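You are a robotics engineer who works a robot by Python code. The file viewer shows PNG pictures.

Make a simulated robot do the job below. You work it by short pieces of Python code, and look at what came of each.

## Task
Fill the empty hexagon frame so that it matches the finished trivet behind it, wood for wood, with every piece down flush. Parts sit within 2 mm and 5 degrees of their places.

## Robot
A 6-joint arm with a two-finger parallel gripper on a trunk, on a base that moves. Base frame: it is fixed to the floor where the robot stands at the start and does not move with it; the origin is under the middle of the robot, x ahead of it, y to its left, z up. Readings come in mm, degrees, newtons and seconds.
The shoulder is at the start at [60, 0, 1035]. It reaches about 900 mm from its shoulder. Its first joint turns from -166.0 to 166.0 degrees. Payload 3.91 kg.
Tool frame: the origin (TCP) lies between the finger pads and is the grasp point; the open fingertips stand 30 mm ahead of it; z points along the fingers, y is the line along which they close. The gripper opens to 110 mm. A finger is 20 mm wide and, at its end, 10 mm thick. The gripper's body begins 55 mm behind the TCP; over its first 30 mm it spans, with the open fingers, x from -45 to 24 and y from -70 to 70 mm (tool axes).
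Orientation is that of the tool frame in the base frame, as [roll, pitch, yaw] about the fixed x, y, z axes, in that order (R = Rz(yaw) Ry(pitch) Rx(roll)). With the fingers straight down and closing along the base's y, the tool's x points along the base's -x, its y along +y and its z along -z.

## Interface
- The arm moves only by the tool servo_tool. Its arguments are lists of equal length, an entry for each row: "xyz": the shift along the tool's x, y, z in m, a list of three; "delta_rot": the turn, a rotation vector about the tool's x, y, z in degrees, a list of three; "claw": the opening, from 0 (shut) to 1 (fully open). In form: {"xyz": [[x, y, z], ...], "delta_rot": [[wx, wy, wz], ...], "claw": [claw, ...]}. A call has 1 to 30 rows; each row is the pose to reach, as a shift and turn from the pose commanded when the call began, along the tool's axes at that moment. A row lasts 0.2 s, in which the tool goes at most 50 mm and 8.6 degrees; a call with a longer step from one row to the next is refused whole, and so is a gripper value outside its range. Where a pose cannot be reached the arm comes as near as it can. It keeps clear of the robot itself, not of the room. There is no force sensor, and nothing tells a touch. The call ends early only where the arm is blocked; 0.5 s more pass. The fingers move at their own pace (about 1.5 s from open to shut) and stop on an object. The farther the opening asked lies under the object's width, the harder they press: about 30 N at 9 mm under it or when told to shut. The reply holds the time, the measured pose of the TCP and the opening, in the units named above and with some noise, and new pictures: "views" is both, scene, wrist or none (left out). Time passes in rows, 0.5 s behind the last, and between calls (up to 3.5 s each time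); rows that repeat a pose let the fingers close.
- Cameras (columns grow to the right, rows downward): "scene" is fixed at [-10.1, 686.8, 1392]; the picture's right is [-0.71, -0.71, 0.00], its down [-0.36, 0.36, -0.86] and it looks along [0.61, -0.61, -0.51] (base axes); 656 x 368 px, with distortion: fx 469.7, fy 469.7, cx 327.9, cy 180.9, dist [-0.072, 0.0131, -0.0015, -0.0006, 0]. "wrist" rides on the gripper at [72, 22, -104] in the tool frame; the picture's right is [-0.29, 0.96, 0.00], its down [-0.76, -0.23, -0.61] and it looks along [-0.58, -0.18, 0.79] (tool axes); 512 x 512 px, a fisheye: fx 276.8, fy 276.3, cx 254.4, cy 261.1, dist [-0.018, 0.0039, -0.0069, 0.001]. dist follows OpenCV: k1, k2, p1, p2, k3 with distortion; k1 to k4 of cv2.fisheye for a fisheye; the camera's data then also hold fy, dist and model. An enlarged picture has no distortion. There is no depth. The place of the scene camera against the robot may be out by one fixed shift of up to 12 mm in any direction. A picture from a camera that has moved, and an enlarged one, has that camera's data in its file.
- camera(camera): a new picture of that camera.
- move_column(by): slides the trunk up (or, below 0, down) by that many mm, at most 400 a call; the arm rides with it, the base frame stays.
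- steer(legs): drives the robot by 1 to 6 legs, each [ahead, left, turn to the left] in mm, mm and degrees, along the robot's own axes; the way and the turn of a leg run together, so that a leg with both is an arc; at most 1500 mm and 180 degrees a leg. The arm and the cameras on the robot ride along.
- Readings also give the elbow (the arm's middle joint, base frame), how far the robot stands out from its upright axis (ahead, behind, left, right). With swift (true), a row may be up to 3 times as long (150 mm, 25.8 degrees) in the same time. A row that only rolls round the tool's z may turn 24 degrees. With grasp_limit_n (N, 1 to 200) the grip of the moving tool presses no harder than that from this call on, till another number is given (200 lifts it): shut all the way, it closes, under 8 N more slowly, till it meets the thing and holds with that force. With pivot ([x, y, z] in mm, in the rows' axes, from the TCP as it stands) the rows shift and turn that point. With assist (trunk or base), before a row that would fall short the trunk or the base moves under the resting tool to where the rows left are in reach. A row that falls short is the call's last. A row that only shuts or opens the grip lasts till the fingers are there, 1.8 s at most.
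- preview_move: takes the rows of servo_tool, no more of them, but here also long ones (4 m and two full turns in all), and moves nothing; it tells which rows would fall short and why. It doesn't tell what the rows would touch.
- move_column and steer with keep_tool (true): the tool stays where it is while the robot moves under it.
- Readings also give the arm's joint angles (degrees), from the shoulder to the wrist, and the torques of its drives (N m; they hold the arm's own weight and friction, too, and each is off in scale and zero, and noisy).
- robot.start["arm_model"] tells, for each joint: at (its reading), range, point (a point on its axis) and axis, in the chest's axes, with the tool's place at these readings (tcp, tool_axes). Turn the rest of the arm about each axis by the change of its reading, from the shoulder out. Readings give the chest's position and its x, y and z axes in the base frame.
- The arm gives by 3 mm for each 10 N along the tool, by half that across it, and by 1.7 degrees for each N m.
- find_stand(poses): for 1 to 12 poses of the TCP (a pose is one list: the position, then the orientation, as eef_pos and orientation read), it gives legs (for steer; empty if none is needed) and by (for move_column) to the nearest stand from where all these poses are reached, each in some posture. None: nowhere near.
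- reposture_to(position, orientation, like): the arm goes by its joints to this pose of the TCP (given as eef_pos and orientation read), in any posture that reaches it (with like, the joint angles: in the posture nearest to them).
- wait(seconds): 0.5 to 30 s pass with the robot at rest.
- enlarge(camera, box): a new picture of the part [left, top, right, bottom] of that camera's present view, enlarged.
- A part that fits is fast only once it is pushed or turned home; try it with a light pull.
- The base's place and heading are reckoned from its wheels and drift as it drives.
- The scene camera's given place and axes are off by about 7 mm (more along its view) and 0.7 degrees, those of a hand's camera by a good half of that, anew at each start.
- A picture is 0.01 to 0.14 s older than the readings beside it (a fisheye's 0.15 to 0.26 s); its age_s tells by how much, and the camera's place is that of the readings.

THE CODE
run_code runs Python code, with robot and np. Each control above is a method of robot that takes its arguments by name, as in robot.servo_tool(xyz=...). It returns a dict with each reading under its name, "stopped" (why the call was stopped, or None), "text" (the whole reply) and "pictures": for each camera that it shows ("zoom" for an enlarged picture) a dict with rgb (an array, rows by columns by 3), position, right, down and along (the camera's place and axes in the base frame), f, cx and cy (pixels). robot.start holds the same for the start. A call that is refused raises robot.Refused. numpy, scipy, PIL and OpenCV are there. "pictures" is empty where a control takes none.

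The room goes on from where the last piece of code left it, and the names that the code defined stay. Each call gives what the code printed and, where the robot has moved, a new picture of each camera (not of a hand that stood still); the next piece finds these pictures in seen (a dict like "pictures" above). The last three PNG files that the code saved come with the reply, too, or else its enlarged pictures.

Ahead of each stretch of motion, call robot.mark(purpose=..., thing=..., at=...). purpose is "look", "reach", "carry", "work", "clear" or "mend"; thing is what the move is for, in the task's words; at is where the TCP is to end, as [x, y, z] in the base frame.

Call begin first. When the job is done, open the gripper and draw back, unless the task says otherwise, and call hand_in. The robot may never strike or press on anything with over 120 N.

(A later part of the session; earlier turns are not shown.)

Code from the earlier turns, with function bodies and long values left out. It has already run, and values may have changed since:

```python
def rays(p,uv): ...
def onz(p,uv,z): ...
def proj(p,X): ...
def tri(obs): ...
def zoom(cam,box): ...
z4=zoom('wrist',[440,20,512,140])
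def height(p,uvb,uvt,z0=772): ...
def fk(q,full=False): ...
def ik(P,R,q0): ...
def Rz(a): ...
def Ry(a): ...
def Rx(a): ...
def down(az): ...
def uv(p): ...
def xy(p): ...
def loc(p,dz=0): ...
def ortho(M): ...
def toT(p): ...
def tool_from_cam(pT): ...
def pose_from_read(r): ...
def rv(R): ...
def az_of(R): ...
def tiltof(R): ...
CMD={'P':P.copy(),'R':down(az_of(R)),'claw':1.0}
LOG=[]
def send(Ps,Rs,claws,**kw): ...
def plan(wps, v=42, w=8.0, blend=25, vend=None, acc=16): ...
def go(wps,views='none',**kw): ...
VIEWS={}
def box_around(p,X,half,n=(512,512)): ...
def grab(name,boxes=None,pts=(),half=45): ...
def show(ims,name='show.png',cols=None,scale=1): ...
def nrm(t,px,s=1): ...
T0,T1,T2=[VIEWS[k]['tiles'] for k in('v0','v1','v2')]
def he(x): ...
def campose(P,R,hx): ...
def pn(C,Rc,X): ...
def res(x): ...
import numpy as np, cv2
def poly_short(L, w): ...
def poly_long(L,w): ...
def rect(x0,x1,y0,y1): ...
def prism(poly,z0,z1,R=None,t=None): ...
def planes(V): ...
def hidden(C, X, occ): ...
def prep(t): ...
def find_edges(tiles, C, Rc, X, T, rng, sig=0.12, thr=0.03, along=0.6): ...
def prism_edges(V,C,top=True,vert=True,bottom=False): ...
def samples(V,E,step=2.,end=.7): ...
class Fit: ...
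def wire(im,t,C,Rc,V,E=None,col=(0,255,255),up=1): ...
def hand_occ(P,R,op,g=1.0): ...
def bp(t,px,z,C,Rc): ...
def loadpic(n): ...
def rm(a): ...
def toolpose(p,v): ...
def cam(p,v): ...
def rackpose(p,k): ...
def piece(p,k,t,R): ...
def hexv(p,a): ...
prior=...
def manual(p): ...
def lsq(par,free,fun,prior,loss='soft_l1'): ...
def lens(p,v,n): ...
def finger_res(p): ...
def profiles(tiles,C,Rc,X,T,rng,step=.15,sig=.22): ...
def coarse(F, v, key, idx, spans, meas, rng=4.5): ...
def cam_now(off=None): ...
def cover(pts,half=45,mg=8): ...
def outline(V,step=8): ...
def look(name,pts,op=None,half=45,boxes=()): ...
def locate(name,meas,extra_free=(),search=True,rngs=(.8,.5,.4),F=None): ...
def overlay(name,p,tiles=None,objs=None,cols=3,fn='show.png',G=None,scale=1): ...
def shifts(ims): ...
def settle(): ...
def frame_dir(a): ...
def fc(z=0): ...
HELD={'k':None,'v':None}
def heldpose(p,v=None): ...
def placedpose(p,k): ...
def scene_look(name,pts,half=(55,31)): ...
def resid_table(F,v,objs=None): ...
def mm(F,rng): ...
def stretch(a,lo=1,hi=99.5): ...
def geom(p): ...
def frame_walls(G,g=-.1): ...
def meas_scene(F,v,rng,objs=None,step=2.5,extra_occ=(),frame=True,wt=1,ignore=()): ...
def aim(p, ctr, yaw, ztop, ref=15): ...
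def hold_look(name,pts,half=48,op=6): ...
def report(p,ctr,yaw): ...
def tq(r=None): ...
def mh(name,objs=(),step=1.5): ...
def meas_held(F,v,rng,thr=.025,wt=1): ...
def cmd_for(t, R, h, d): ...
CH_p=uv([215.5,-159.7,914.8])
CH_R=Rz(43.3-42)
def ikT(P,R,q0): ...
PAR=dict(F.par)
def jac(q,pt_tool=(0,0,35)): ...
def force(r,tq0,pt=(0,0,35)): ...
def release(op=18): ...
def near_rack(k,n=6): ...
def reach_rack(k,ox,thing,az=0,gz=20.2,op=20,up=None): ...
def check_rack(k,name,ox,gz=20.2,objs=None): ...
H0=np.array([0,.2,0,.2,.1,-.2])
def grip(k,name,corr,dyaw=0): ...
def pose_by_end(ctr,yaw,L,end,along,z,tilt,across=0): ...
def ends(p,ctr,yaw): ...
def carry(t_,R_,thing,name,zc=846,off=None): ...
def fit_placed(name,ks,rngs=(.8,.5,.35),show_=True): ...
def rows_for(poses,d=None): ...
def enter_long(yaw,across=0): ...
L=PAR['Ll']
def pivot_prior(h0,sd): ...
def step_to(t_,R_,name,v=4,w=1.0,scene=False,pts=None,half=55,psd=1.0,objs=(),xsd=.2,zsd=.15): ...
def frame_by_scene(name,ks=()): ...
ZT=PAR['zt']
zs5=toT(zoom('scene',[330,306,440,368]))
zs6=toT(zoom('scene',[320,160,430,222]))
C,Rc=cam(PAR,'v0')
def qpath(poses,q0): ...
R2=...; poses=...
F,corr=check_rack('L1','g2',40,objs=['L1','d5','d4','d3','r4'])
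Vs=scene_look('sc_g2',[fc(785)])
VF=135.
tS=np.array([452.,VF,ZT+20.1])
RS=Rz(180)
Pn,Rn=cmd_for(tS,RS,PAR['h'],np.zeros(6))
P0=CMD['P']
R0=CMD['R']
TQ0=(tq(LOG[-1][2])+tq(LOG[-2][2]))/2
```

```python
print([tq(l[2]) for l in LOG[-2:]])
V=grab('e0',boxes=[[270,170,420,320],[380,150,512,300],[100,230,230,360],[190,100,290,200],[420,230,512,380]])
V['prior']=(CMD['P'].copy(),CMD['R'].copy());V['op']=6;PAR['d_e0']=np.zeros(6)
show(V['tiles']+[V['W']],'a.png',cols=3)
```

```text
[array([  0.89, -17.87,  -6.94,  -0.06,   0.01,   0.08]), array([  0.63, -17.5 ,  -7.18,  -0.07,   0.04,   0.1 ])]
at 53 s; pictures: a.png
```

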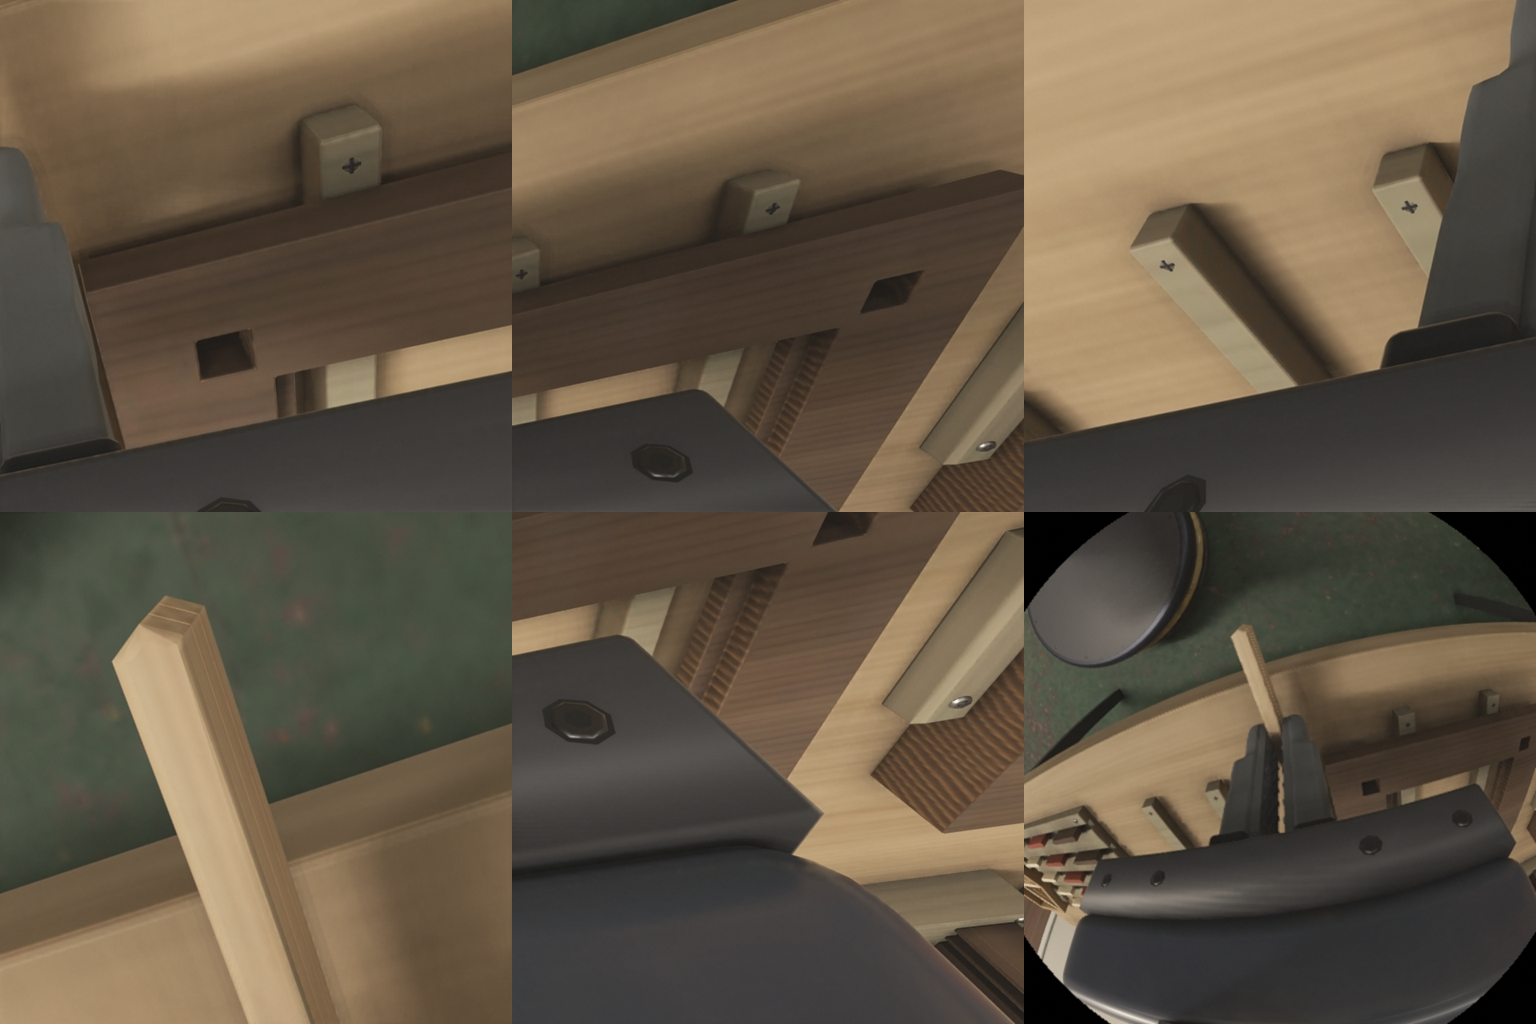

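```python
C,Rc=cam(PAR,'e0');t=V['tiles']
for z in(775,781,790): print(z,bp(t[0],(88,290),z,C,Rc),bp(t[0],(123,447),z,C,Rc),bp(t[0],(511,187),z,C,Rc))
print('rails',bp(t[2],(143,266),769,C,Rc),bp(t[2],(385,207),769,C,Rc),bp(t[0],(351,166),769,C,Rc))
print('edge',bp(t[3],(0,440),ZT,C,Rc),bp(t[3],(511,278),ZT,C,Rc),bp(t[1],(0,105),ZT,C,Rc))
def hgt(t,qb,qt):
    B=bp(t,qb,ZT,C,Rc);d=Rc@np.r_[nrm(t,qt),1];s=np.dot(B[:2]-C[:2],d[:2])/np.dot(d[:2],d[:2]);return B,C+s*d
print(hgt(t[2],(168,204),(143,236)))
```

```text
775 [445.11 153.81 775.  ] [497.09 152.61 775.  ] [445.39 238.99 775.  ]
781 [440.57 153.86 781.  ] [490.25 152.71 781.  ] [440.83 235.28 781.  ]
790 [433.75 153.94 790.  ] [479.99 152.87 790.  ] [434.   229.72 790.  ]
rails [455.67  13.14 769.  ] [455.5   73.86 769.  ] [434.99 210.94 769.  ]
edge [386.05  94.72 759.  ] [386.2 166.9 759. ] [385.87 212.28 759.  ]
(array([447.58,  20.78, 759.  ]), array([446.49,  19.94, 770.19]))
at 53 s; pictures: none, as the robot has not moved
```

```python
VF=120.;tS=np.array([452.,VF,ZT+20.1])
Pn,Rn=cmd_for(tS,RS,PAR['h'],np.zeros(6))
r=go([(Pn+[0,0,6],Rn,0),(Pn+[0,0,.3],Rn,0)],v=[12,4],blend=4);print('F',force(r,TQ0),tq(r))
```

```text
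t 53.9 rows 4 cmd [411.91 119.87 799.41] err [ 2.35 -1.58  1.19] rot [-0.2  0.1 -0.3] open 6.5 q [-50.2  40.6  81.7   0.   57.6  52. ] 
F [ 0.04 -0.25  1.58] [  0.45 -17.38  -6.65  -0.07  -0.04   0.13]
at 54 s; pictures: scene, wrist
```

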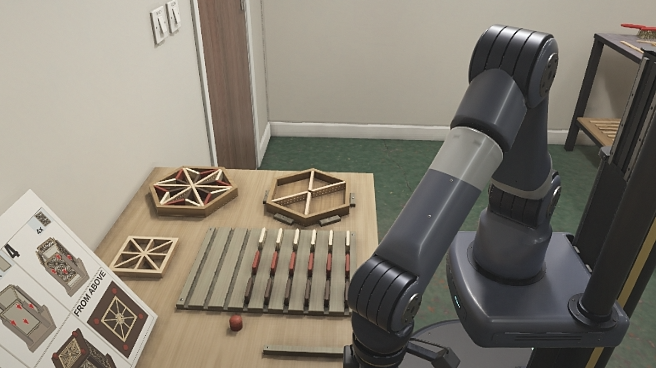

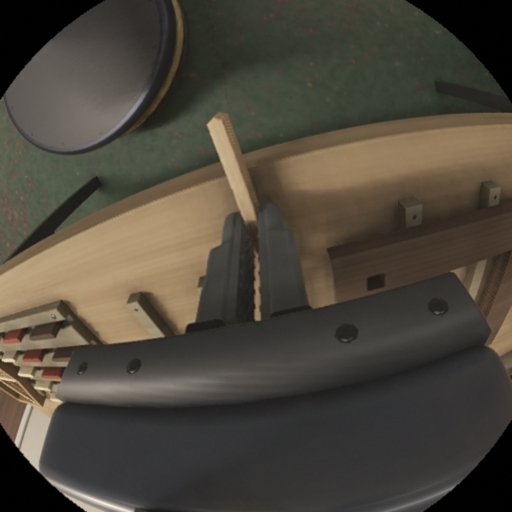

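```python
def preview(Ps,Rs,cl):
    P0,R0=CMD['P'],CMD['R']
    return robot.preview_move(xyz=[(R0.T@(p-P0)/1000).tolist() for p in Ps],delta_rot=[rv(R0.T@r).tolist() for r in Rs],claw=[float(c) for c in cl])['text']
def tip_pose(u,z,a,az,v=None):
    R=Ry(-a)@down(az);return np.array([u,VF if v is None else v,z])-30*R[:,2],R
from scipy.interpolate import PchipInterpolator as PI
def ease(n): s=np.arange(1,n+1)/n;return .25*s+.75*(s*s*(3-2*s))
a_=90*ease(16);fu=PI([0,25,60,90],[412,396,374,376]);fz=PI([0,25,60,90],[769.4,779,777,770.2])
poses=[tip_pose(float(fu(a)),float(fz(a)),a,180) for a in a_]
Ps=[p for p,_ in poses];Rs=[r for _,r in poses]
print(np.diff(np.r_[0,a_]).max(),preview(Ps,Rs,[.33]*16))
print(qpath(poses,[-50,40,81,0,57,52])[[3,7,11,15]])
```

```text
7.701416015625 every row is in reach
[[-58.41  36.05  90.46 -19.25  46.83  72.11   0.  ]
 [-73.87  38.06 101.71 -64.99  48.94 124.08   0.  ]
 [-83.39  52.91 102.76 -87.97  73.1  154.6    0.  ]
 [-84.51  64.2   99.06 -94.02  88.77 163.29   0.  ]]
at 54 s; pictures: scene, wrist
```

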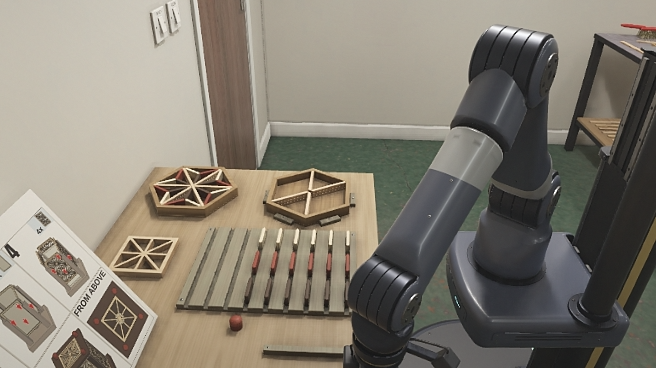

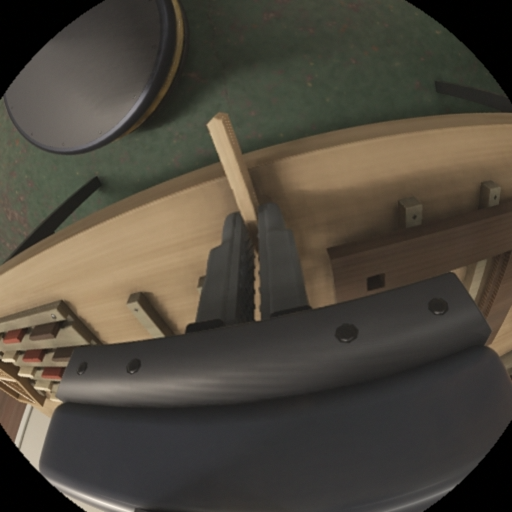

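```python
robot.mark(purpose='reach',thing='end of the top long strip, to turn it over',at=[float(a) for a in xy(Ps[-1])])
send([CMD['P']],[CMD['R']],[.33],views='none');HELD['k']=None
a_=90*ease(18);poses=[tip_pose(float(fu(a)),float(fz(a)),a,180) for a in a_]
Ps=[p for p,_ in poses];Rs=[r for _,r in poses]
r=send(Ps,Rs,[.33]*18,views='none');r=settle();TQH=(tq(LOG[-1][2])+tq(LOG[-2][2]))/2;print(TQH)
```

```text
t 54.7 rows 1 cmd [411.91 119.87 799.41] err [ 0.16 -1.62  0.09] rot [-0.3  0.1 -0.3] open 36.4 q [-50.3  40.8  81.6   0.   57.6  52.1] 
t 59.2 rows 18 cmd [346.  120.  770.2] err [-0.89 -0.94  0.8 ] rot [0.2  0.03 0.1 ] open 36.4 q [-84.4  63.9  99.8 -94.2  88.7 163.9] 
[  0.7  -17.62  -2.17  -0.42   1.17   0.12]
at 60 s; pictures: scene, wrist
```

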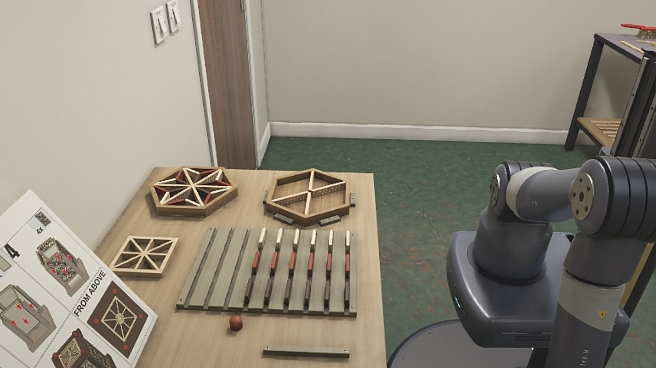

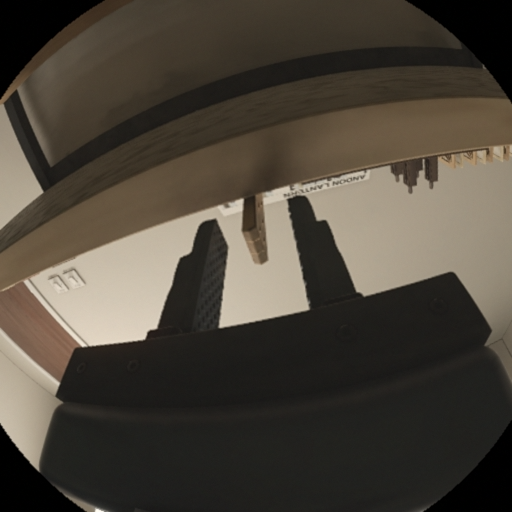

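```python
V=grab('e1',boxes=[[218,188,298,268],[190,170,330,310]]);V['prior']=(CMD['P'].copy(),CMD['R'].copy());V['op']=36.4;PAR['d_e1']=np.zeros(6)
def geomS(p): return {'L1':prism(poly_long(p['Ll'],p['wl']),-20.1,0,Rz(180),np.array([452.,VF,ZT+20.1]))}
F=Fit(dict(PAR),prior,geomS,cam);prior['d_e1']=(np.zeros(6),np.array([2,2,2,.2,.2,.2]))
def mS(F,rng,v='e1'):
    Vv=F.geom(F.par)['L1'];C,Rc=F.cam(F.par,v)
    F.measure(v,VIEWS[v]['tiles'],'L1',Vv,samples(Vv,prism_edges(Vv,C,bottom=True),1.,.5),hand_occ(*toolpose(F.par,v),VIEWS[v]['op'],1)+[(prism(rect(385.5,900,-600,600),730,759),1.5)],rng)
print(coarse(F,'e1','d_e1',(0,1,2),[(3.6,25)]*3,lambda:mS(F,1)))
for rng in(.8,.5,.4): F.M=[];mS(F,rng);print(F.solve(['d_e1'],fs=.1))
print(F.par['d_e1'],F.sd['d_e1']);resid_table(F,'e1')
im=stretch(V['tiles'][0]);C,Rc=cam(F.par,'e1');im2=wire(im.copy(),V['tiles'][0],C,Rc,geomS(F.par)['L1'])
wire(im2,V['tiles'][0],C,Rc,np.array([[385.7,60,759],[385.7,180,759.]]),[(0,1,0)],col=(255,0,0))
show([im,im2],'a.png',scale=1.4)
```

```text
(array([-3.3,  0.9, -2.4]), np.float64(0.22979152315444698), np.float64(0.031808869662786864))
(206, np.float64(0.03397792269825049))
(206, np.float64(0.033501156752391785))
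(206, np.float64(0.03333794956746913))
[-2.67  0.58 -1.93 -0.09 -0.13  0.51] [0.47 0.11 0.34 0.15 0.19 0.07]
e1 L1  0-1s:-0.06(4) 0-6:+0.30(20) 1-7s:+0.01(20) 4-5s:-0.00(70) 5-0s:-0.05(4) 5-11:-0.09(20) 6-7:+0.18(4) 7-8s:-0.01(30) 10-11:+0.05(30) 11-6:+0.08(4)
at 60 s; pictures: a.png
```

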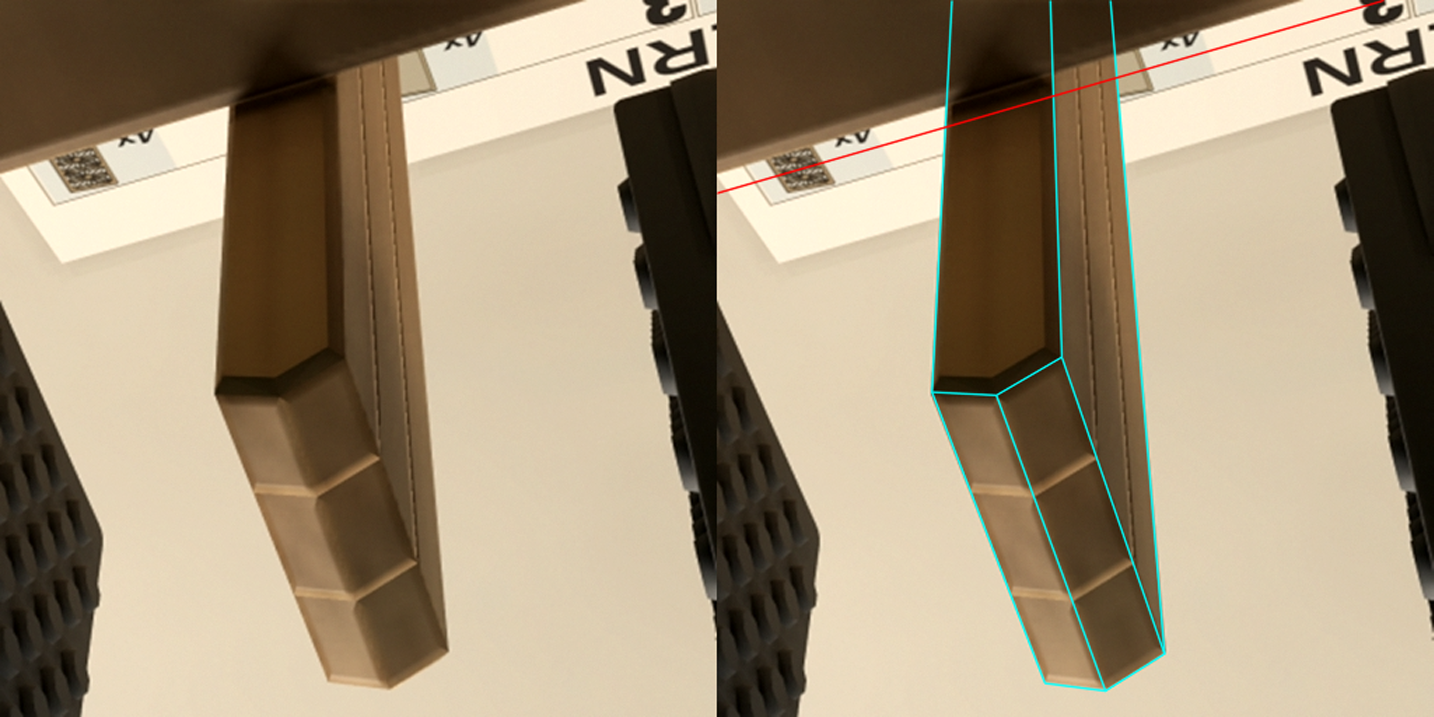

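```python
def geomS(p):
    z0=ZT+.9
    G={'L1':prism(poly_long(p['Ll'],p['wl']),0,p['hside'],Rz(180),np.array([452.,VF,z0]))}
    G['B']=prism(poly_long(p['Ll']-2*p['cc']/np.cos(np.pi/6),p['wl']-2*p['cc']),-.9,0,Rz(180),np.array([452.,VF,z0]))
    G['T']=prism(rect(p['ue'],900,60,180),730,ZT)
    return G
for hs in(19.2,20.1):
    F=Fit({**PAR,'hside':hs,'cc':.9,'ue':386.5,'d_e1':np.array([-2.67,.58,-1.93,-.09,-.13,.51])},prior,geomS,cam);prior['d_e1']=(np.zeros(6),np.array([5,5,5,.2,.2,.4]))
    F.par['d_e1'][2]+=.9
    if hs<20: F.par['d_e1']+=[4.5,-.8,2.7,0,0,0];F.par['ue']=387
    for rng in(1.,.7,.5,.4):
        F.M=[];mS(F,rng);G=geomS(F.par)
        F.measure('e1',V['tiles'],'T',G['T'],samples(G['T'],[(3,0,True)],2),hand_occ(*toolpose(F.par,'e1'),36.4,1)+[(G['L1'],1)],rng*2)
        q=F.solve(['d_e1','ue']+(['hside'] if rng<.6 else []),fs=.08)
    print(hs,q,F.par['d_e1'],F.par['hside'],F.sd['hside'],F.par['ue']);resid_table(F,'e1')
# overhang seen from above at the set-down
HELD.update(k='L1',v='e0');F0=Fit(dict(PAR),prior,geom,cam);prior['h']=(PAR['h'].copy(),np.array([1,.1,.3,.1,.2,.1]))
for rng in(.8,.5): F0.M=[];meas_held(F0,'e0',rng);F0.solve(['h'])
print(F0.par['h'],heldpose(F0.par)[0]);HELD['k']=None
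```

```text
19.2 (240, np.float64(0.011877279775504403)) [-1.63  0.37 -0.62  0.07 -0.02  0.6 ] 19.585717981796837 0.2610268826664395 389.30193373881633
e1 L1  0-1s:+0.01(4) 0-6:+0.31(19) 1-7s:-0.02(19) 4-5s:-0.00(72) 5-0s:+0.02(4) 5-11:-0.06(19) 6-7:+0.00(4) 7-8s:+0.00(30) 10-11:+0.02(30) 11-6:-0.04(4)
e1 T  3-0s:+0.03(35)
20.1 (240, np.float64(0.012500442220284218)) [-1.63  0.37 -0.62  0.08 -0.02  0.6 ] 19.582763897920643 0.2598191389880253 387.104044205686
e1 L1  0-1s:+0.01(4) 0-6:+0.31(19) 1-7s:-0.01(19) 4-5s:-0.00(72) 5-0s:+0.02(4) 5-11:-0.06(19) 6-7:-0.00(4) 7-8s:+0.00(30) 10-11:+0.02(30) 11-6:-0.03(4)
e1 T  3-0s:+0.01(35)
[-39.84   0.22  19.95   0.11   0.13  -0.19] [451.78 135.02 795.23]
at 60 s; pictures: none, as the robot has not moved
```

```python
Pg=CMD['P']+[.8,-.5,.1];Rg=CMD['R']
send([Pg,Pg],[Rg,Rg],[.33,0],views='none')
robot.mark(purpose='work',thing='turn the top long strip over, notch down',at=[float(a) for a in xy(Pg)])
an=-180*ease(11);print(np.abs(np.diff(np.r_[0,an])).max())
Ps=[Pg+[0,0,5],Pg+[0,0,12]]+[Pg+[0,0,12]]*11+[Pg+[0,0,7],Pg+[0,0,4]]
Rs=[Rg,Rg]+[Rg@Rz(a) for a in an]+[Rg@Rz(-180)]*2
r=send(Ps,Rs,[0]*len(Ps),views='none');r=settle();TQH=(tq(LOG[-1][2])+tq(LOG[-2][2]))/2;print(TQH,r['opening'])
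```

```text
t 60.6 rows 2 cmd [346.8 119.5 770.3] err [ 1.28 -0.43 -0.5 ] rot [0.1  0.02 0.  ] open 6.5 q [-84.2  64.   99.7 -94.4  88.7 163.9] 
22.449286250939153
t 63.9 rows 15 cmd [346.8 119.5 774.3] err [ 2.31 -1.08  0.6 ] rot [ 0.02 -0.1  -0.  ] open 6.4 q [-84.1  63.2 100.  -94.4  88.7 -16.6] 
[  0.83 -17.77  -2.05  -0.43   1.19   0.13] 6.4
at 64 s; pictures: scene, wrist
```

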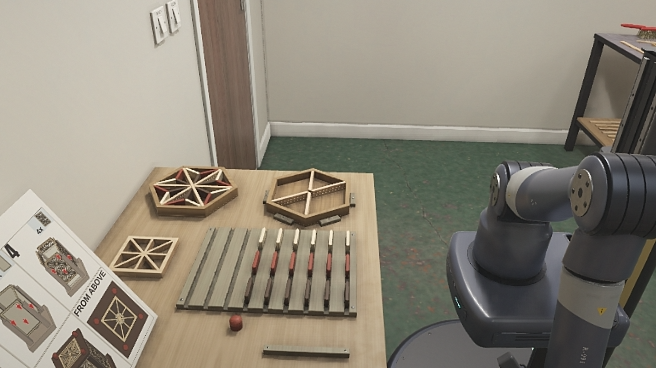

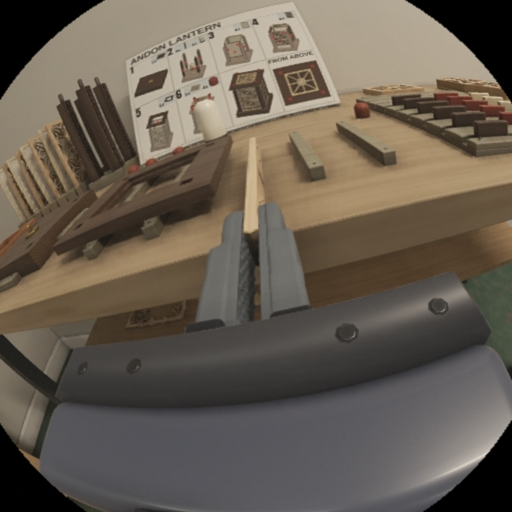

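```python
V=grab('e2',boxes=[[215,128,295,208],[215,175,295,255]]);V['prior']=(CMD['P'].copy(),CMD['R'].copy());V['op']=6.4;PAR['d_e2']=np.zeros(6)
def geomS(p):
    P,R=toolpose(p,'e2');s=p['s'];g=P+[20,0,0];Rs_=Rz(s[3])@Ry(s[4])@Rx(s[5])
    return {'L1':prism(poly_long(p['Ll'],p['wl'])+[86+s[0],0],-9.8,9.8,Rs_,g+[0,s[1],s[2]])}
F=Fit({**PAR,'s':np.array([0,-.2,0,0,0,0.])},prior,geomS,cam);prior['s']=(np.array([0,-.2,0,0,0,0.]),np.array([.7,.3,.4,1,2,.3]))
print(coarse(F,'e2','s',(2,3,4),[(1,7),(1,15),(1.5,21)],lambda:mS(F,1,'e2')))
for rng in(.8,.5,.4): F.M=[];mS(F,rng,'e2');q=F.solve(['s'],fs=.1)
print(q,F.par['s'],F.sd['s']);resid_table(F,'e2');print(geomS(F.par)['L1'][[6,9]])
C,Rc=cam(F.par,'e2');show([wire(t['rgb'].copy(),t,C,Rc,geomS(F.par)['L1']) for t in V['tiles']]+[V['tiles'][0]],'a.png')
```

```text
(array([0.33, 0.43, 1.5 ]), np.float64(0.15737880551637823), np.float64(0.04852106619425559))
(478, np.float64(0.02657611693163098)) [-0.45 -0.08 -0.2   0.29  0.99 -0.12] [0.47 0.08 0.23 0.04 0.1  0.12]
e2 L1  0-1s:-0.13(1) 1-2s:+0.01(168) 2-3:-0.02(3) 3-4:-0.04(2) 3-9:-0.23(5) 4-5:+0.01(169) 5-11s:-0.12(10) 10-11s:+0.00(120)
[[552.   120.32 761.11]
 [352.33 119.32 764.55]]
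at 64 s; pictures: a.png
```

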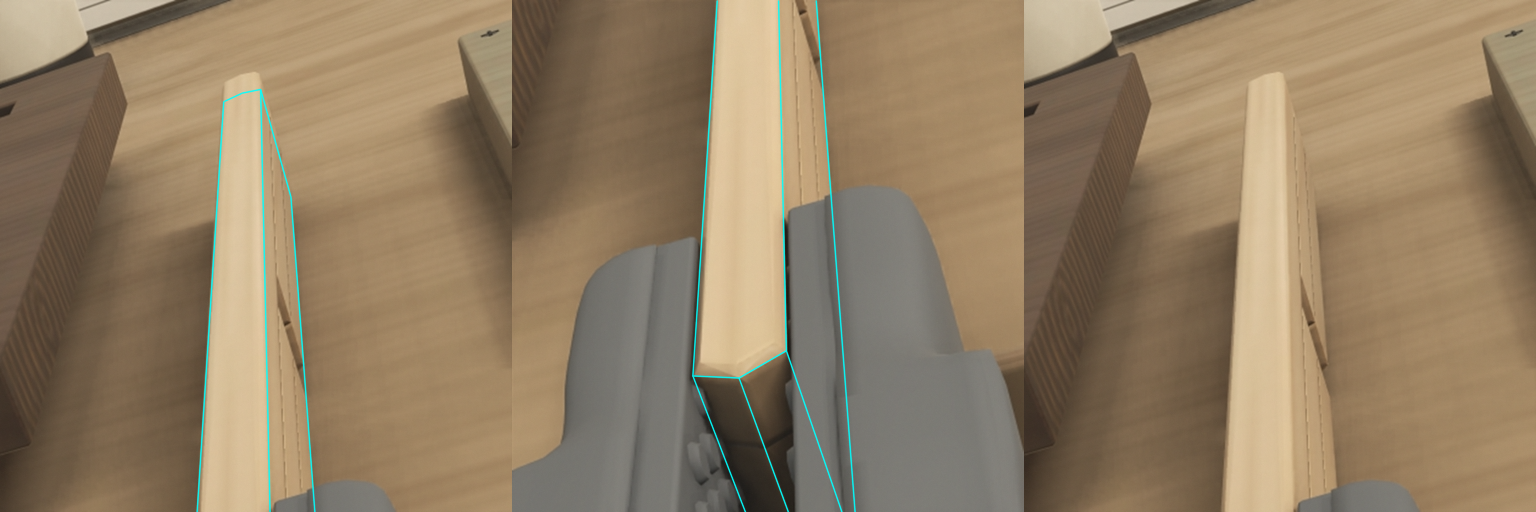

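```python
robot.mark(purpose='carry',thing='top long strip, set down turned over',at=[float(a) for a in xy(CMD['P']-[0,0,4])])
P0=CMD['P'].copy();R0=CMD['R']
r=send([P0-[0,0,2.5],P0-[0,0,3.9]],[R0]*2,[0]*2,views='none');print('F',force(r,TQH,(0,0,40)),tq(r))
```

```text
t 65.0 rows 2 cmd [346.8 119.5 770.4] err [ 0.25 -0.98 -0.  ] rot [ 0.09 -0.03 -0.  ] open 6.4 q [-84.3  63.7  99.9 -94.3  88.8 -16.1] 
F [ 0.36 -0.05 -0.21] [  0.68 -17.75  -2.25  -0.39   1.25   0.09]
at 65 s; pictures: scene, wrist
```

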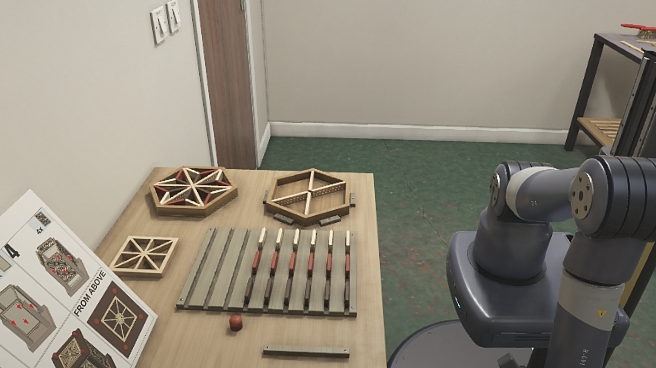

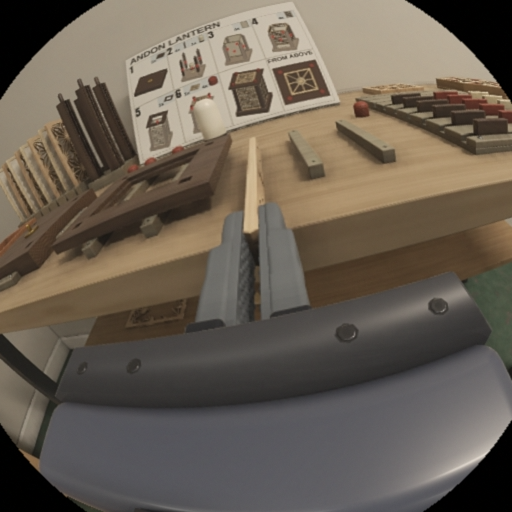

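```python
r=send([CMD['P']-[0,0,.8]],[R0],[0],views='none');print('F',force(r,TQH,(0,0,40)),tq(r))
```

```text
t 65.4 rows 1 cmd [346.8 119.5 769.6] err [-0.99 -1.61  0.4 ] rot [ 0.1  -0.17  0.1 ] open 6.4 q [-84.2  64.   99.8 -94.4  89.  -15.9] 
F [ 0.14 -0.31  2.84] [  0.69 -16.72  -2.08  -0.25   0.51   0.14]
at 65 s; pictures: scene, wrist
```

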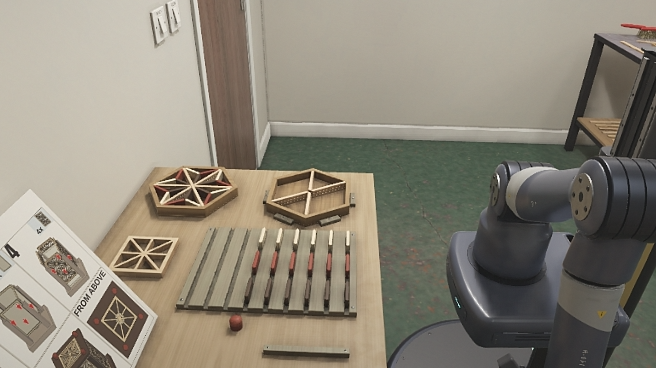

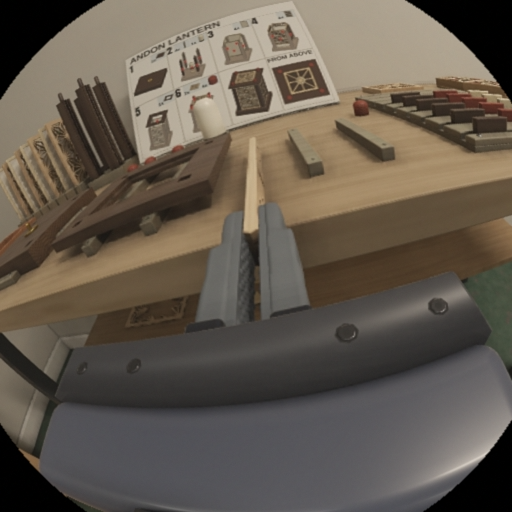

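```python
robot.mark(purpose='reach',thing='top long strip, turned over',at=[float(a) for a in xy([482,VF,799.3])])
send([CMD['P']],[CMD['R']],[.29],views='none')
s_=ease(19);fa=PI([0,.2,.55,.88,1],[90,72,36,2,0]);fu=PI([0,.2,.55,.88,1],[376.8,376,420,480,482]);fz=PI([0,.2,.55,.88,1],[769.6,788,798,792,778])
poses=[tip_pose(float(fu(s)),float(fz(s)),float(fa(s)),0,119.8) for s in s_]+[tip_pose(482,772,0,0,119.8),tip_pose(482,769.6,0,0,119.8)]
Ps=[p for p,_ in poses];Rs=[r for _,r in poses];print(np.abs(np.diff(fa(s_))).max(),rv(Rs[0]@CMD['R'].T))
r=send(Ps,Rs,[.29]*14+[.2]*7,views='none');r=settle()
V=grab('e3',boxes=[[175,70,275,170],[200,150,300,250],[100,100,300,300]]);V['prior']=(CMD['P'].copy(),CMD['R'].copy());V['op']=22;PAR['d_e3']=np.zeros(6)
def geomS(p): return {'L1':prism(poly_long(p['Ll'],p['wl']),-19.5,0,Rz(0),np.array([452.,VF,ZT+20.25]))}
F=Fit(dict(PAR),prior,geomS,cam);prior['d_e3']=(np.zeros(6),np.array([3,3,.7,.15,.15,1.]))
print(coarse(F,'e3','d_e3',(0,1,5),[(3.2,21),(3,21),(1.2,11)],lambda:mS(F,1,'e3')))
for rng in(.8,.5,.4): F.M=[];mS(F,rng,'e3');q=F.solve(['d_e3'],fs=.1)
print(q,F.par['d_e3'],F.sd['d_e3']);resid_table(F,'e3');PAR['d_e3']=F.par['d_e3']
C,Rc=cam(F.par,'e3');show([wire(t['rgb'].copy(),t,C,Rc,geomS(F.par)['L1']) for t in V['tiles']],'a.png')
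```

```text
t 66.1 rows 1 cmd [346.8 119.5 769.6] err [ 0.63 -1.59 -0.1 ] rot [0.06 0.19 0.1 ] open 32.3 q [-84.3  63.9  99.9 -94.2  88.6 -16. ] 
8.86890925193092 [-0.    1.64 -0.  ]
Traceback (most recent call last):
  File "code71", line 7, in <module>
    r=send(Ps,Rs,[.29]*14+[.2]*7,views='none');r=settle()
  File "code11", line 29, in send
    r=robot.servo_tool(xyz=xyz,delta_rot=dr,claw=[float(c) for c in claws],**kw)
Refused: row 12 steps farther than a row can; nothing moved
at 66 s; pictures: scene, wrist
```

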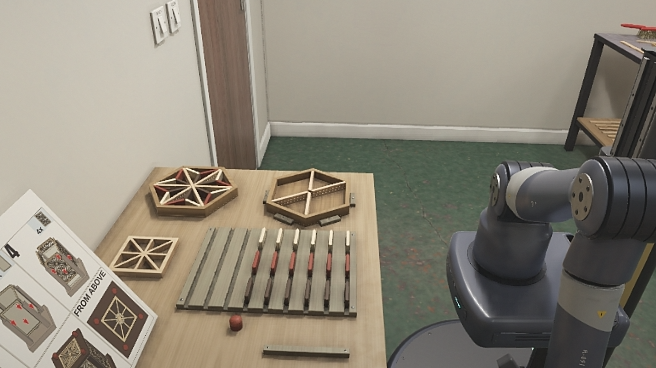

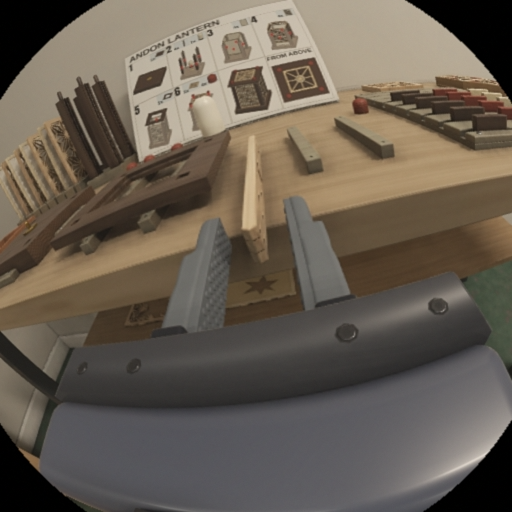

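```python
s_=ease(21)
poses=[tip_pose(float(fu(s)),float(fz(s)),float(fa(s)),0,119.8) for s in s_]+[tip_pose(482,772,0,0,119.8),tip_pose(482,769.6,0,0,119.8)]
Ps=[p for p,_ in poses];Rs=[r for _,r in poses];print(np.abs(np.diff(fa(s_))).max())
r=send(Ps,Rs,[.29]*16+[.2]*7,views='none');r=settle()
V=grab('e3',boxes=[[175,70,275,170],[200,150,300,250],[100,100,300,300]]);V['prior']=(CMD['P'].copy(),CMD['R'].copy());V['op']=22;PAR['d_e3']=np.zeros(6)
def geomS(p): return {'L1':prism(poly_long(p['Ll'],p['wl']),-19.5,0,Rz(0),np.array([452.,VF,ZT+20.25]))}
F=Fit(dict(PAR),prior,geomS,cam);prior['d_e3']=(np.zeros(6),np.array([3,3,.7,.15,.15,1.]))
print(coarse(F,'e3','d_e3',(0,1,5),[(3.2,21),(3,21),(1.2,11)],lambda:mS(F,1,'e3')))
for rng in(.8,.5,.4): F.M=[];mS(F,rng,'e3');q=F.solve(['d_e3'],fs=.1)
print(q,F.par['d_e3'],F.sd['d_e3']);resid_table(F,'e3');PAR['d_e3']=F.par['d_e3']
C,Rc=cam(F.par,'e3');show([wire(t['rgb'].copy(),t,C,Rc,geomS(F.par)['L1']) for t in V['tiles']],'a.png')
```

```text
8.003220205792136
t 71.7 rows 23 cmd [482.  119.8 799.6] err [ 0.68 -0.54 -0.9 ] rot [ 0.2 -0.2  0.2] open 22.5 q [ -44.5   46.6   71.1    0.    61.9 -134.3] 
(array([-0.96,  0.6 , -0.24]), np.float64(0.20264372620805507), np.float64(0.04112645072328012))
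(244, np.float64(0.04575711000833518)) [-0.91  0.54 -0.51 -0.01 -0.01 -0.13] [0.08 0.12 0.57 0.15 0.14 0.05]
e3 L1  0-1s:+0.01(4) 0-6s:-0.01(18) 1-2s:-0.01(114) 4-5:-0.08(86) 5-0:-0.03(4) 5-11:+0.21(18)
at 72 s; pictures: scene, wrist, a.png
```

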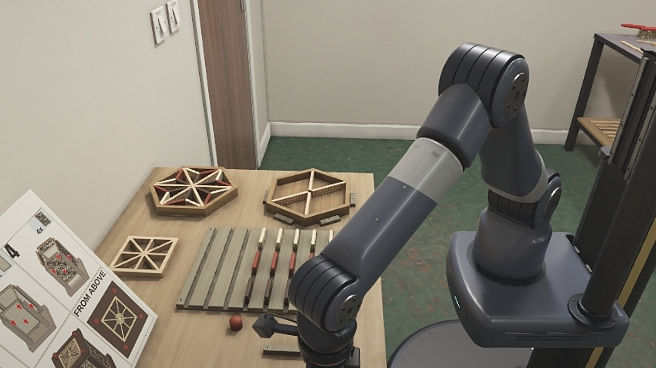

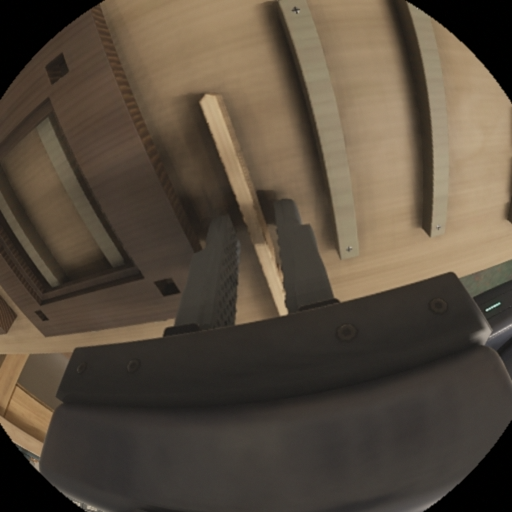

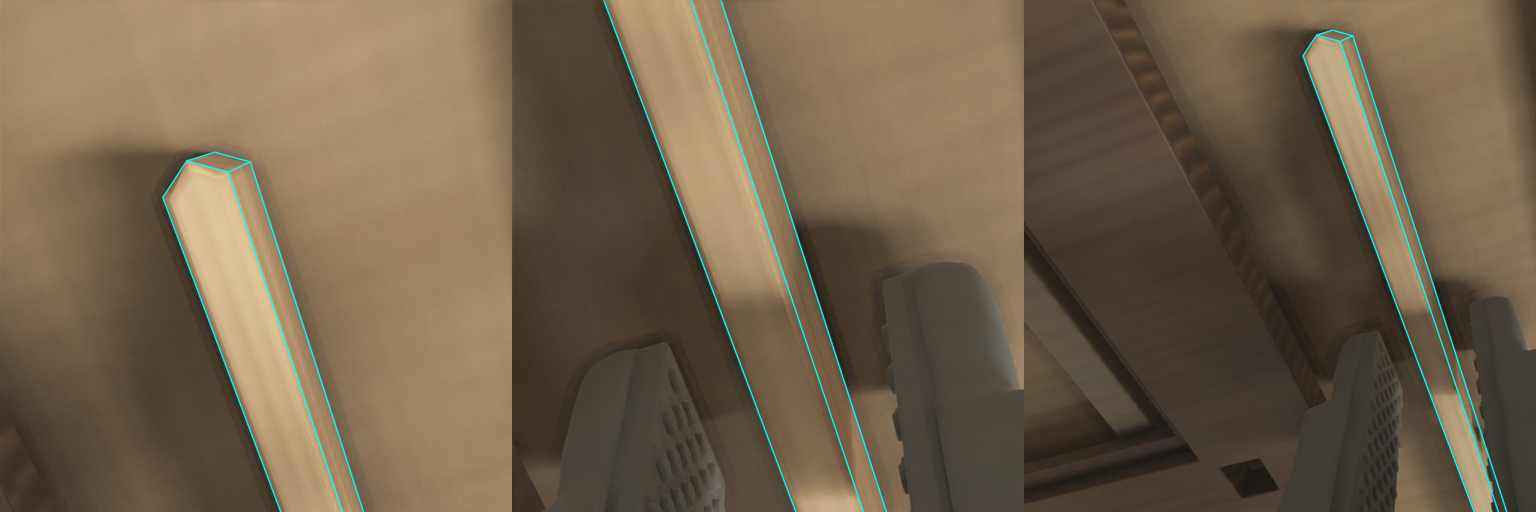

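```python
P,R=toolpose(PAR,'e3');c=np.array([.9,-.15,-4.3]);Pg=CMD['P']+c;Rg=CMD['R']
h=R.T@(np.array([452.,VF,ZT+20.25])-(P+c));PAR['h']=H0+[h[0],0,h[2],0,0,0];print(PAR['h'])
send([Pg-c*.3,Pg,Pg],[Rg]*3,[.2,.2,0],views='none');HELD['k']='L1'
PAR.update(hl=19.55)
yawC=150+PAR['fr'][2];OFF_F=np.array([-.3,0,-.9,.1,0,.1])
t_,R_=pose_by_end(fc(),yawC,PAR['Ll'],1,99.0,2.4,-1.3)
Pn,Rn=cmd_for(t_,R_,PAR['h'],OFF_F);print(Pn)
robot.mark(purpose='carry',thing='top long strip into the frame',at=[float(a) for a in xy(Pn-[0,0,25])])
A_=np.r_[Pg[:2],846];B_=np.r_[Pn[:2],846]
W=[(A_,Rg,0),((A_+B_)/2,down(-105),0),(B_,Rn,0),(Pn,Rn,0)]
Ps,Ro,Cc=plan(W,v=[22,42,42,10],blend=[18,0,10],w=8.3);print(len(Ps));print(qpath(list(zip(Ps,Ro))[::5],[-44,46,71,0,62,-134]))
go(W,v=[22,42,42,10],blend=[18,0,10],w=8.3);r=settle();TQ0=(tq(LOG[-1][2])+tq(LOG[-2][2]))/2
PAR['d_c0']=OFF_F.copy();HELD['v']='c0'
F=step_to(None,None,'c0',scene=True,psd=.3,xsd=1,zsd=.7);ends(PAR,fc(),yawC);resid_table(F,'c0');resid_table(F,'sc_c0');show(VIEWS['sc_c0']['tiles'],'a.png',scale=1.5)
```

```text
[-30.     0.2   15.54   0.2    0.1   -0.2 ]
t 73.4 rows 3 cmd [482.9  119.65 795.3 ] err [ 0.87 -0.97  0.9 ] rot [0.1 0.3 0.1] open 6.4 q [ -44.2   47.1   70.7    0.4   62.3 -134.7] 
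[ 518.34 -426.68  824.53]
31
[[ -44.58   46.31   69.66   -0.     64.04 -134.13    0.  ]
 [ -38.55   37.4    78.06   -0.     64.55 -113.67    0.  ]
 [ -26.95   30.15   89.83   -0.01   60.03  -83.93    0.  ]
 [ -12.78   25.88   96.37    0.     57.7   -56.77    0.  ]
 [   2.72   24.94   97.77    0.07   56.6   -30.97    0.  ]
 [  17.46   27.72   93.6    -0.03   57.43   -4.32    0.  ]
 [  23.39   32.12   91.23   -0.13   55.2     8.47    0.  ]]
t 77.1 rows 16 cmd [ 501.32 -164.3   846.  ] err [-1.37  1.31  1.6 ] rot [-0.16 -0.   -0.23] open 6.4 q [-12.9  25.6  96.5  -0.1  57.9 -56.3] 
t 81.2 rows 15 cmd [ 518.34 -426.68  824.53] err [-0.5  -2.04 -2.03] rot [ 0.28  0.12 -0.2 ] open 6.4 q [23.8 32.2 91.   0.  55.5  8.1] 
c0 off [-1.13 -1.52 -1.7   0.4   0.24  0.11] sd [0.07 0.04 0.04 0.04 0.07 0.02] n,med 610 0.048 ('coarse', array([-0.8, -1.2, -0.8,  0. ]), np.float64(0.125), np.float64(0.043))
d [-1.21 -1.54 -1.75  0.4   0.16  0.1 ] h [-30.54   0.19  15.78   0.13  -0.    -0.24] (1034, np.float64(0.04926571191243778))
  end 1 [98.61  1.72  1.49]  end -1 [-101.06    1.6     5.36] roll,pitch [-0.25  1.11]
c0 Fi  0-1s:-0.01(45) 1-2s:+0.02(48) 2-3s:-0.16(29) 3-4s:-0.15(46) 6-7s:+0.07(41) 8-9s:+0.03(47) 9-10s:-0.02(31)
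c0 Fo  0-1s:-0.01(43) 1-2s:-0.03(62) 2-3s:-0.00(61) 3-4s:+0.31(8)
c0 Fc  0-1:-0.08(12) 1-2:-0.10(27) 2-3:-0.06(16) 3-4:+0.06(35)
c0 L1  0-1s:+0.06(3) 0-6s:+0.00(12) 1-2s:-0.02(38) 4-5:-0.02(30) 5-0:+0.12(2) 5-11:+0.00(13) 10-11s:-0.02(36) 11-6s:-0.09(3)
sc_c0 L1  0-1s:-0.38(3) 0-6s:+0.25(13) 1-2s:-0.00(96) 2-3s:-0.16(3) 3-4s:-0.00(3) 4-5:+0.14(97) 4-10s:-0.07(13) 5-0:+0.25(3) 5-11:-0.64(11) 10-11s:-0.43(101) 11-6s:+0.21(3)
at 82 s; pictures: scene, wrist, a.png
```

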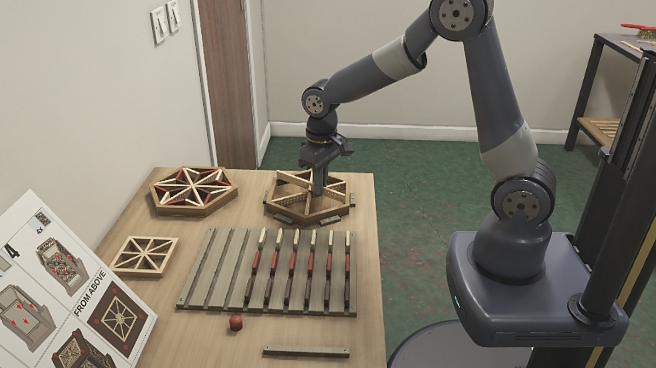

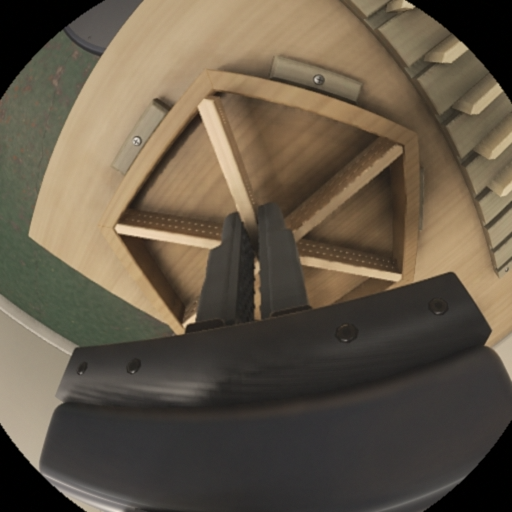

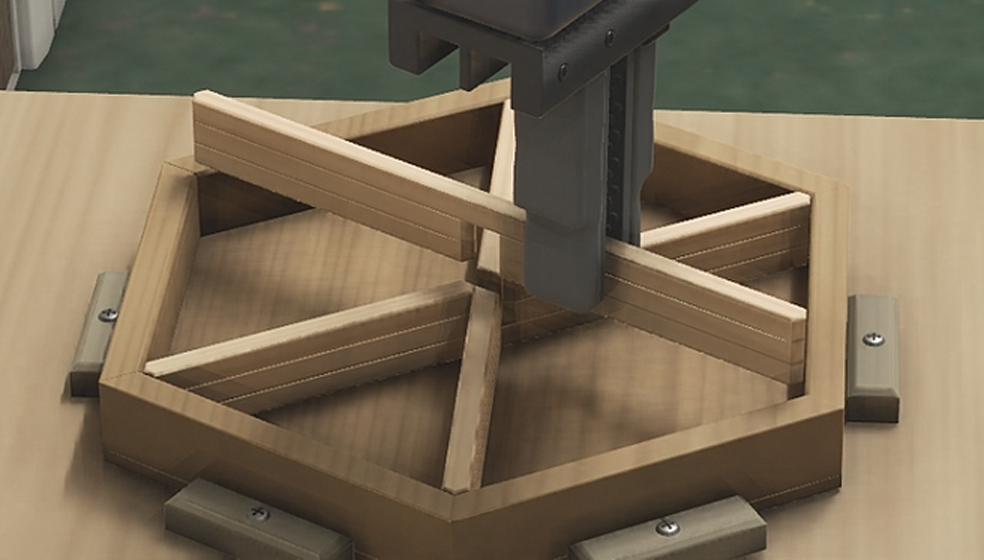

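```python
W=[(98.9,1.4,-1.25,.6),(99.0,.6,-1.3,0),(99.1,-1.6,-1.35,0),(99.3,-3.4,-1.35,0),(100.0,-3.7,-1.35,0),(100.4,-3.8,-1.35,0)]
Ps,Rs=rows_for([pose_by_end(fc(),yawC,L,1,a,z,t_,ac) for a,z,t_,ac in W])
r=send(Ps,Rs,[0]*len(Ps),views='none');r=settle();print('F',force(r,TQ0),tq(r))
F=step_to(None,None,'c1',scene=True,half=58);ends(PAR,fc(),yawC);resid_table(F,'sc_c1')
za_=toT(zoom('wrist',[182,62,232,112]));show([stretch(za_),VIEWS['sc_c1']['tiles'][0]],'a.png')
```

```text
t 82.9 rows 6 cmd [ 517.58 -424.12  819.53] err [ 1.19 -2.08  0.97] rot [-0.09  0.39 -0.08] open 6.4 q [23.1 32.5 91.5 -0.6 54.5  9.1] 
F [ 0.5  -0.28  0.78] [  0.55 -14.3   -6.4   -0.01   0.13   0.11]
c1 off [ 0.1  -1.04 -0.72  0.24  0.31  0.14] sd [0.07 0.04 0.04 0.04 0.07 0.02] n,med 600 0.071 ('coarse', array([1.2, 0.4, 0.8, 0. ]), np.float64(0.127), np.float64(0.047))
d [ 0.02 -1.02 -0.72  0.19  0.24  0.14] h [-30.55   0.18  15.79   0.09  -0.05  -0.26] (1035, np.float64(0.05597515291771725))
  end 1 [99.55 -0.85 -2.89]  end -1 [-100.1    -1.07    2.08] roll,pitch [0.18 1.43]
sc_c1 L1  0-1s:+0.63(3) 0-6s:+0.50(12) 1-2s:-0.01(97) 2-3s:-0.04(3) 3-4s:+0.42(3) 4-5:+0.15(97) 4-10s:-0.00(13) 5-0:+0.23(3) 5-11:-0.58(12) 10-11s:-0.37(100)
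at 83 s; pictures: scene, wrist, a.png
```

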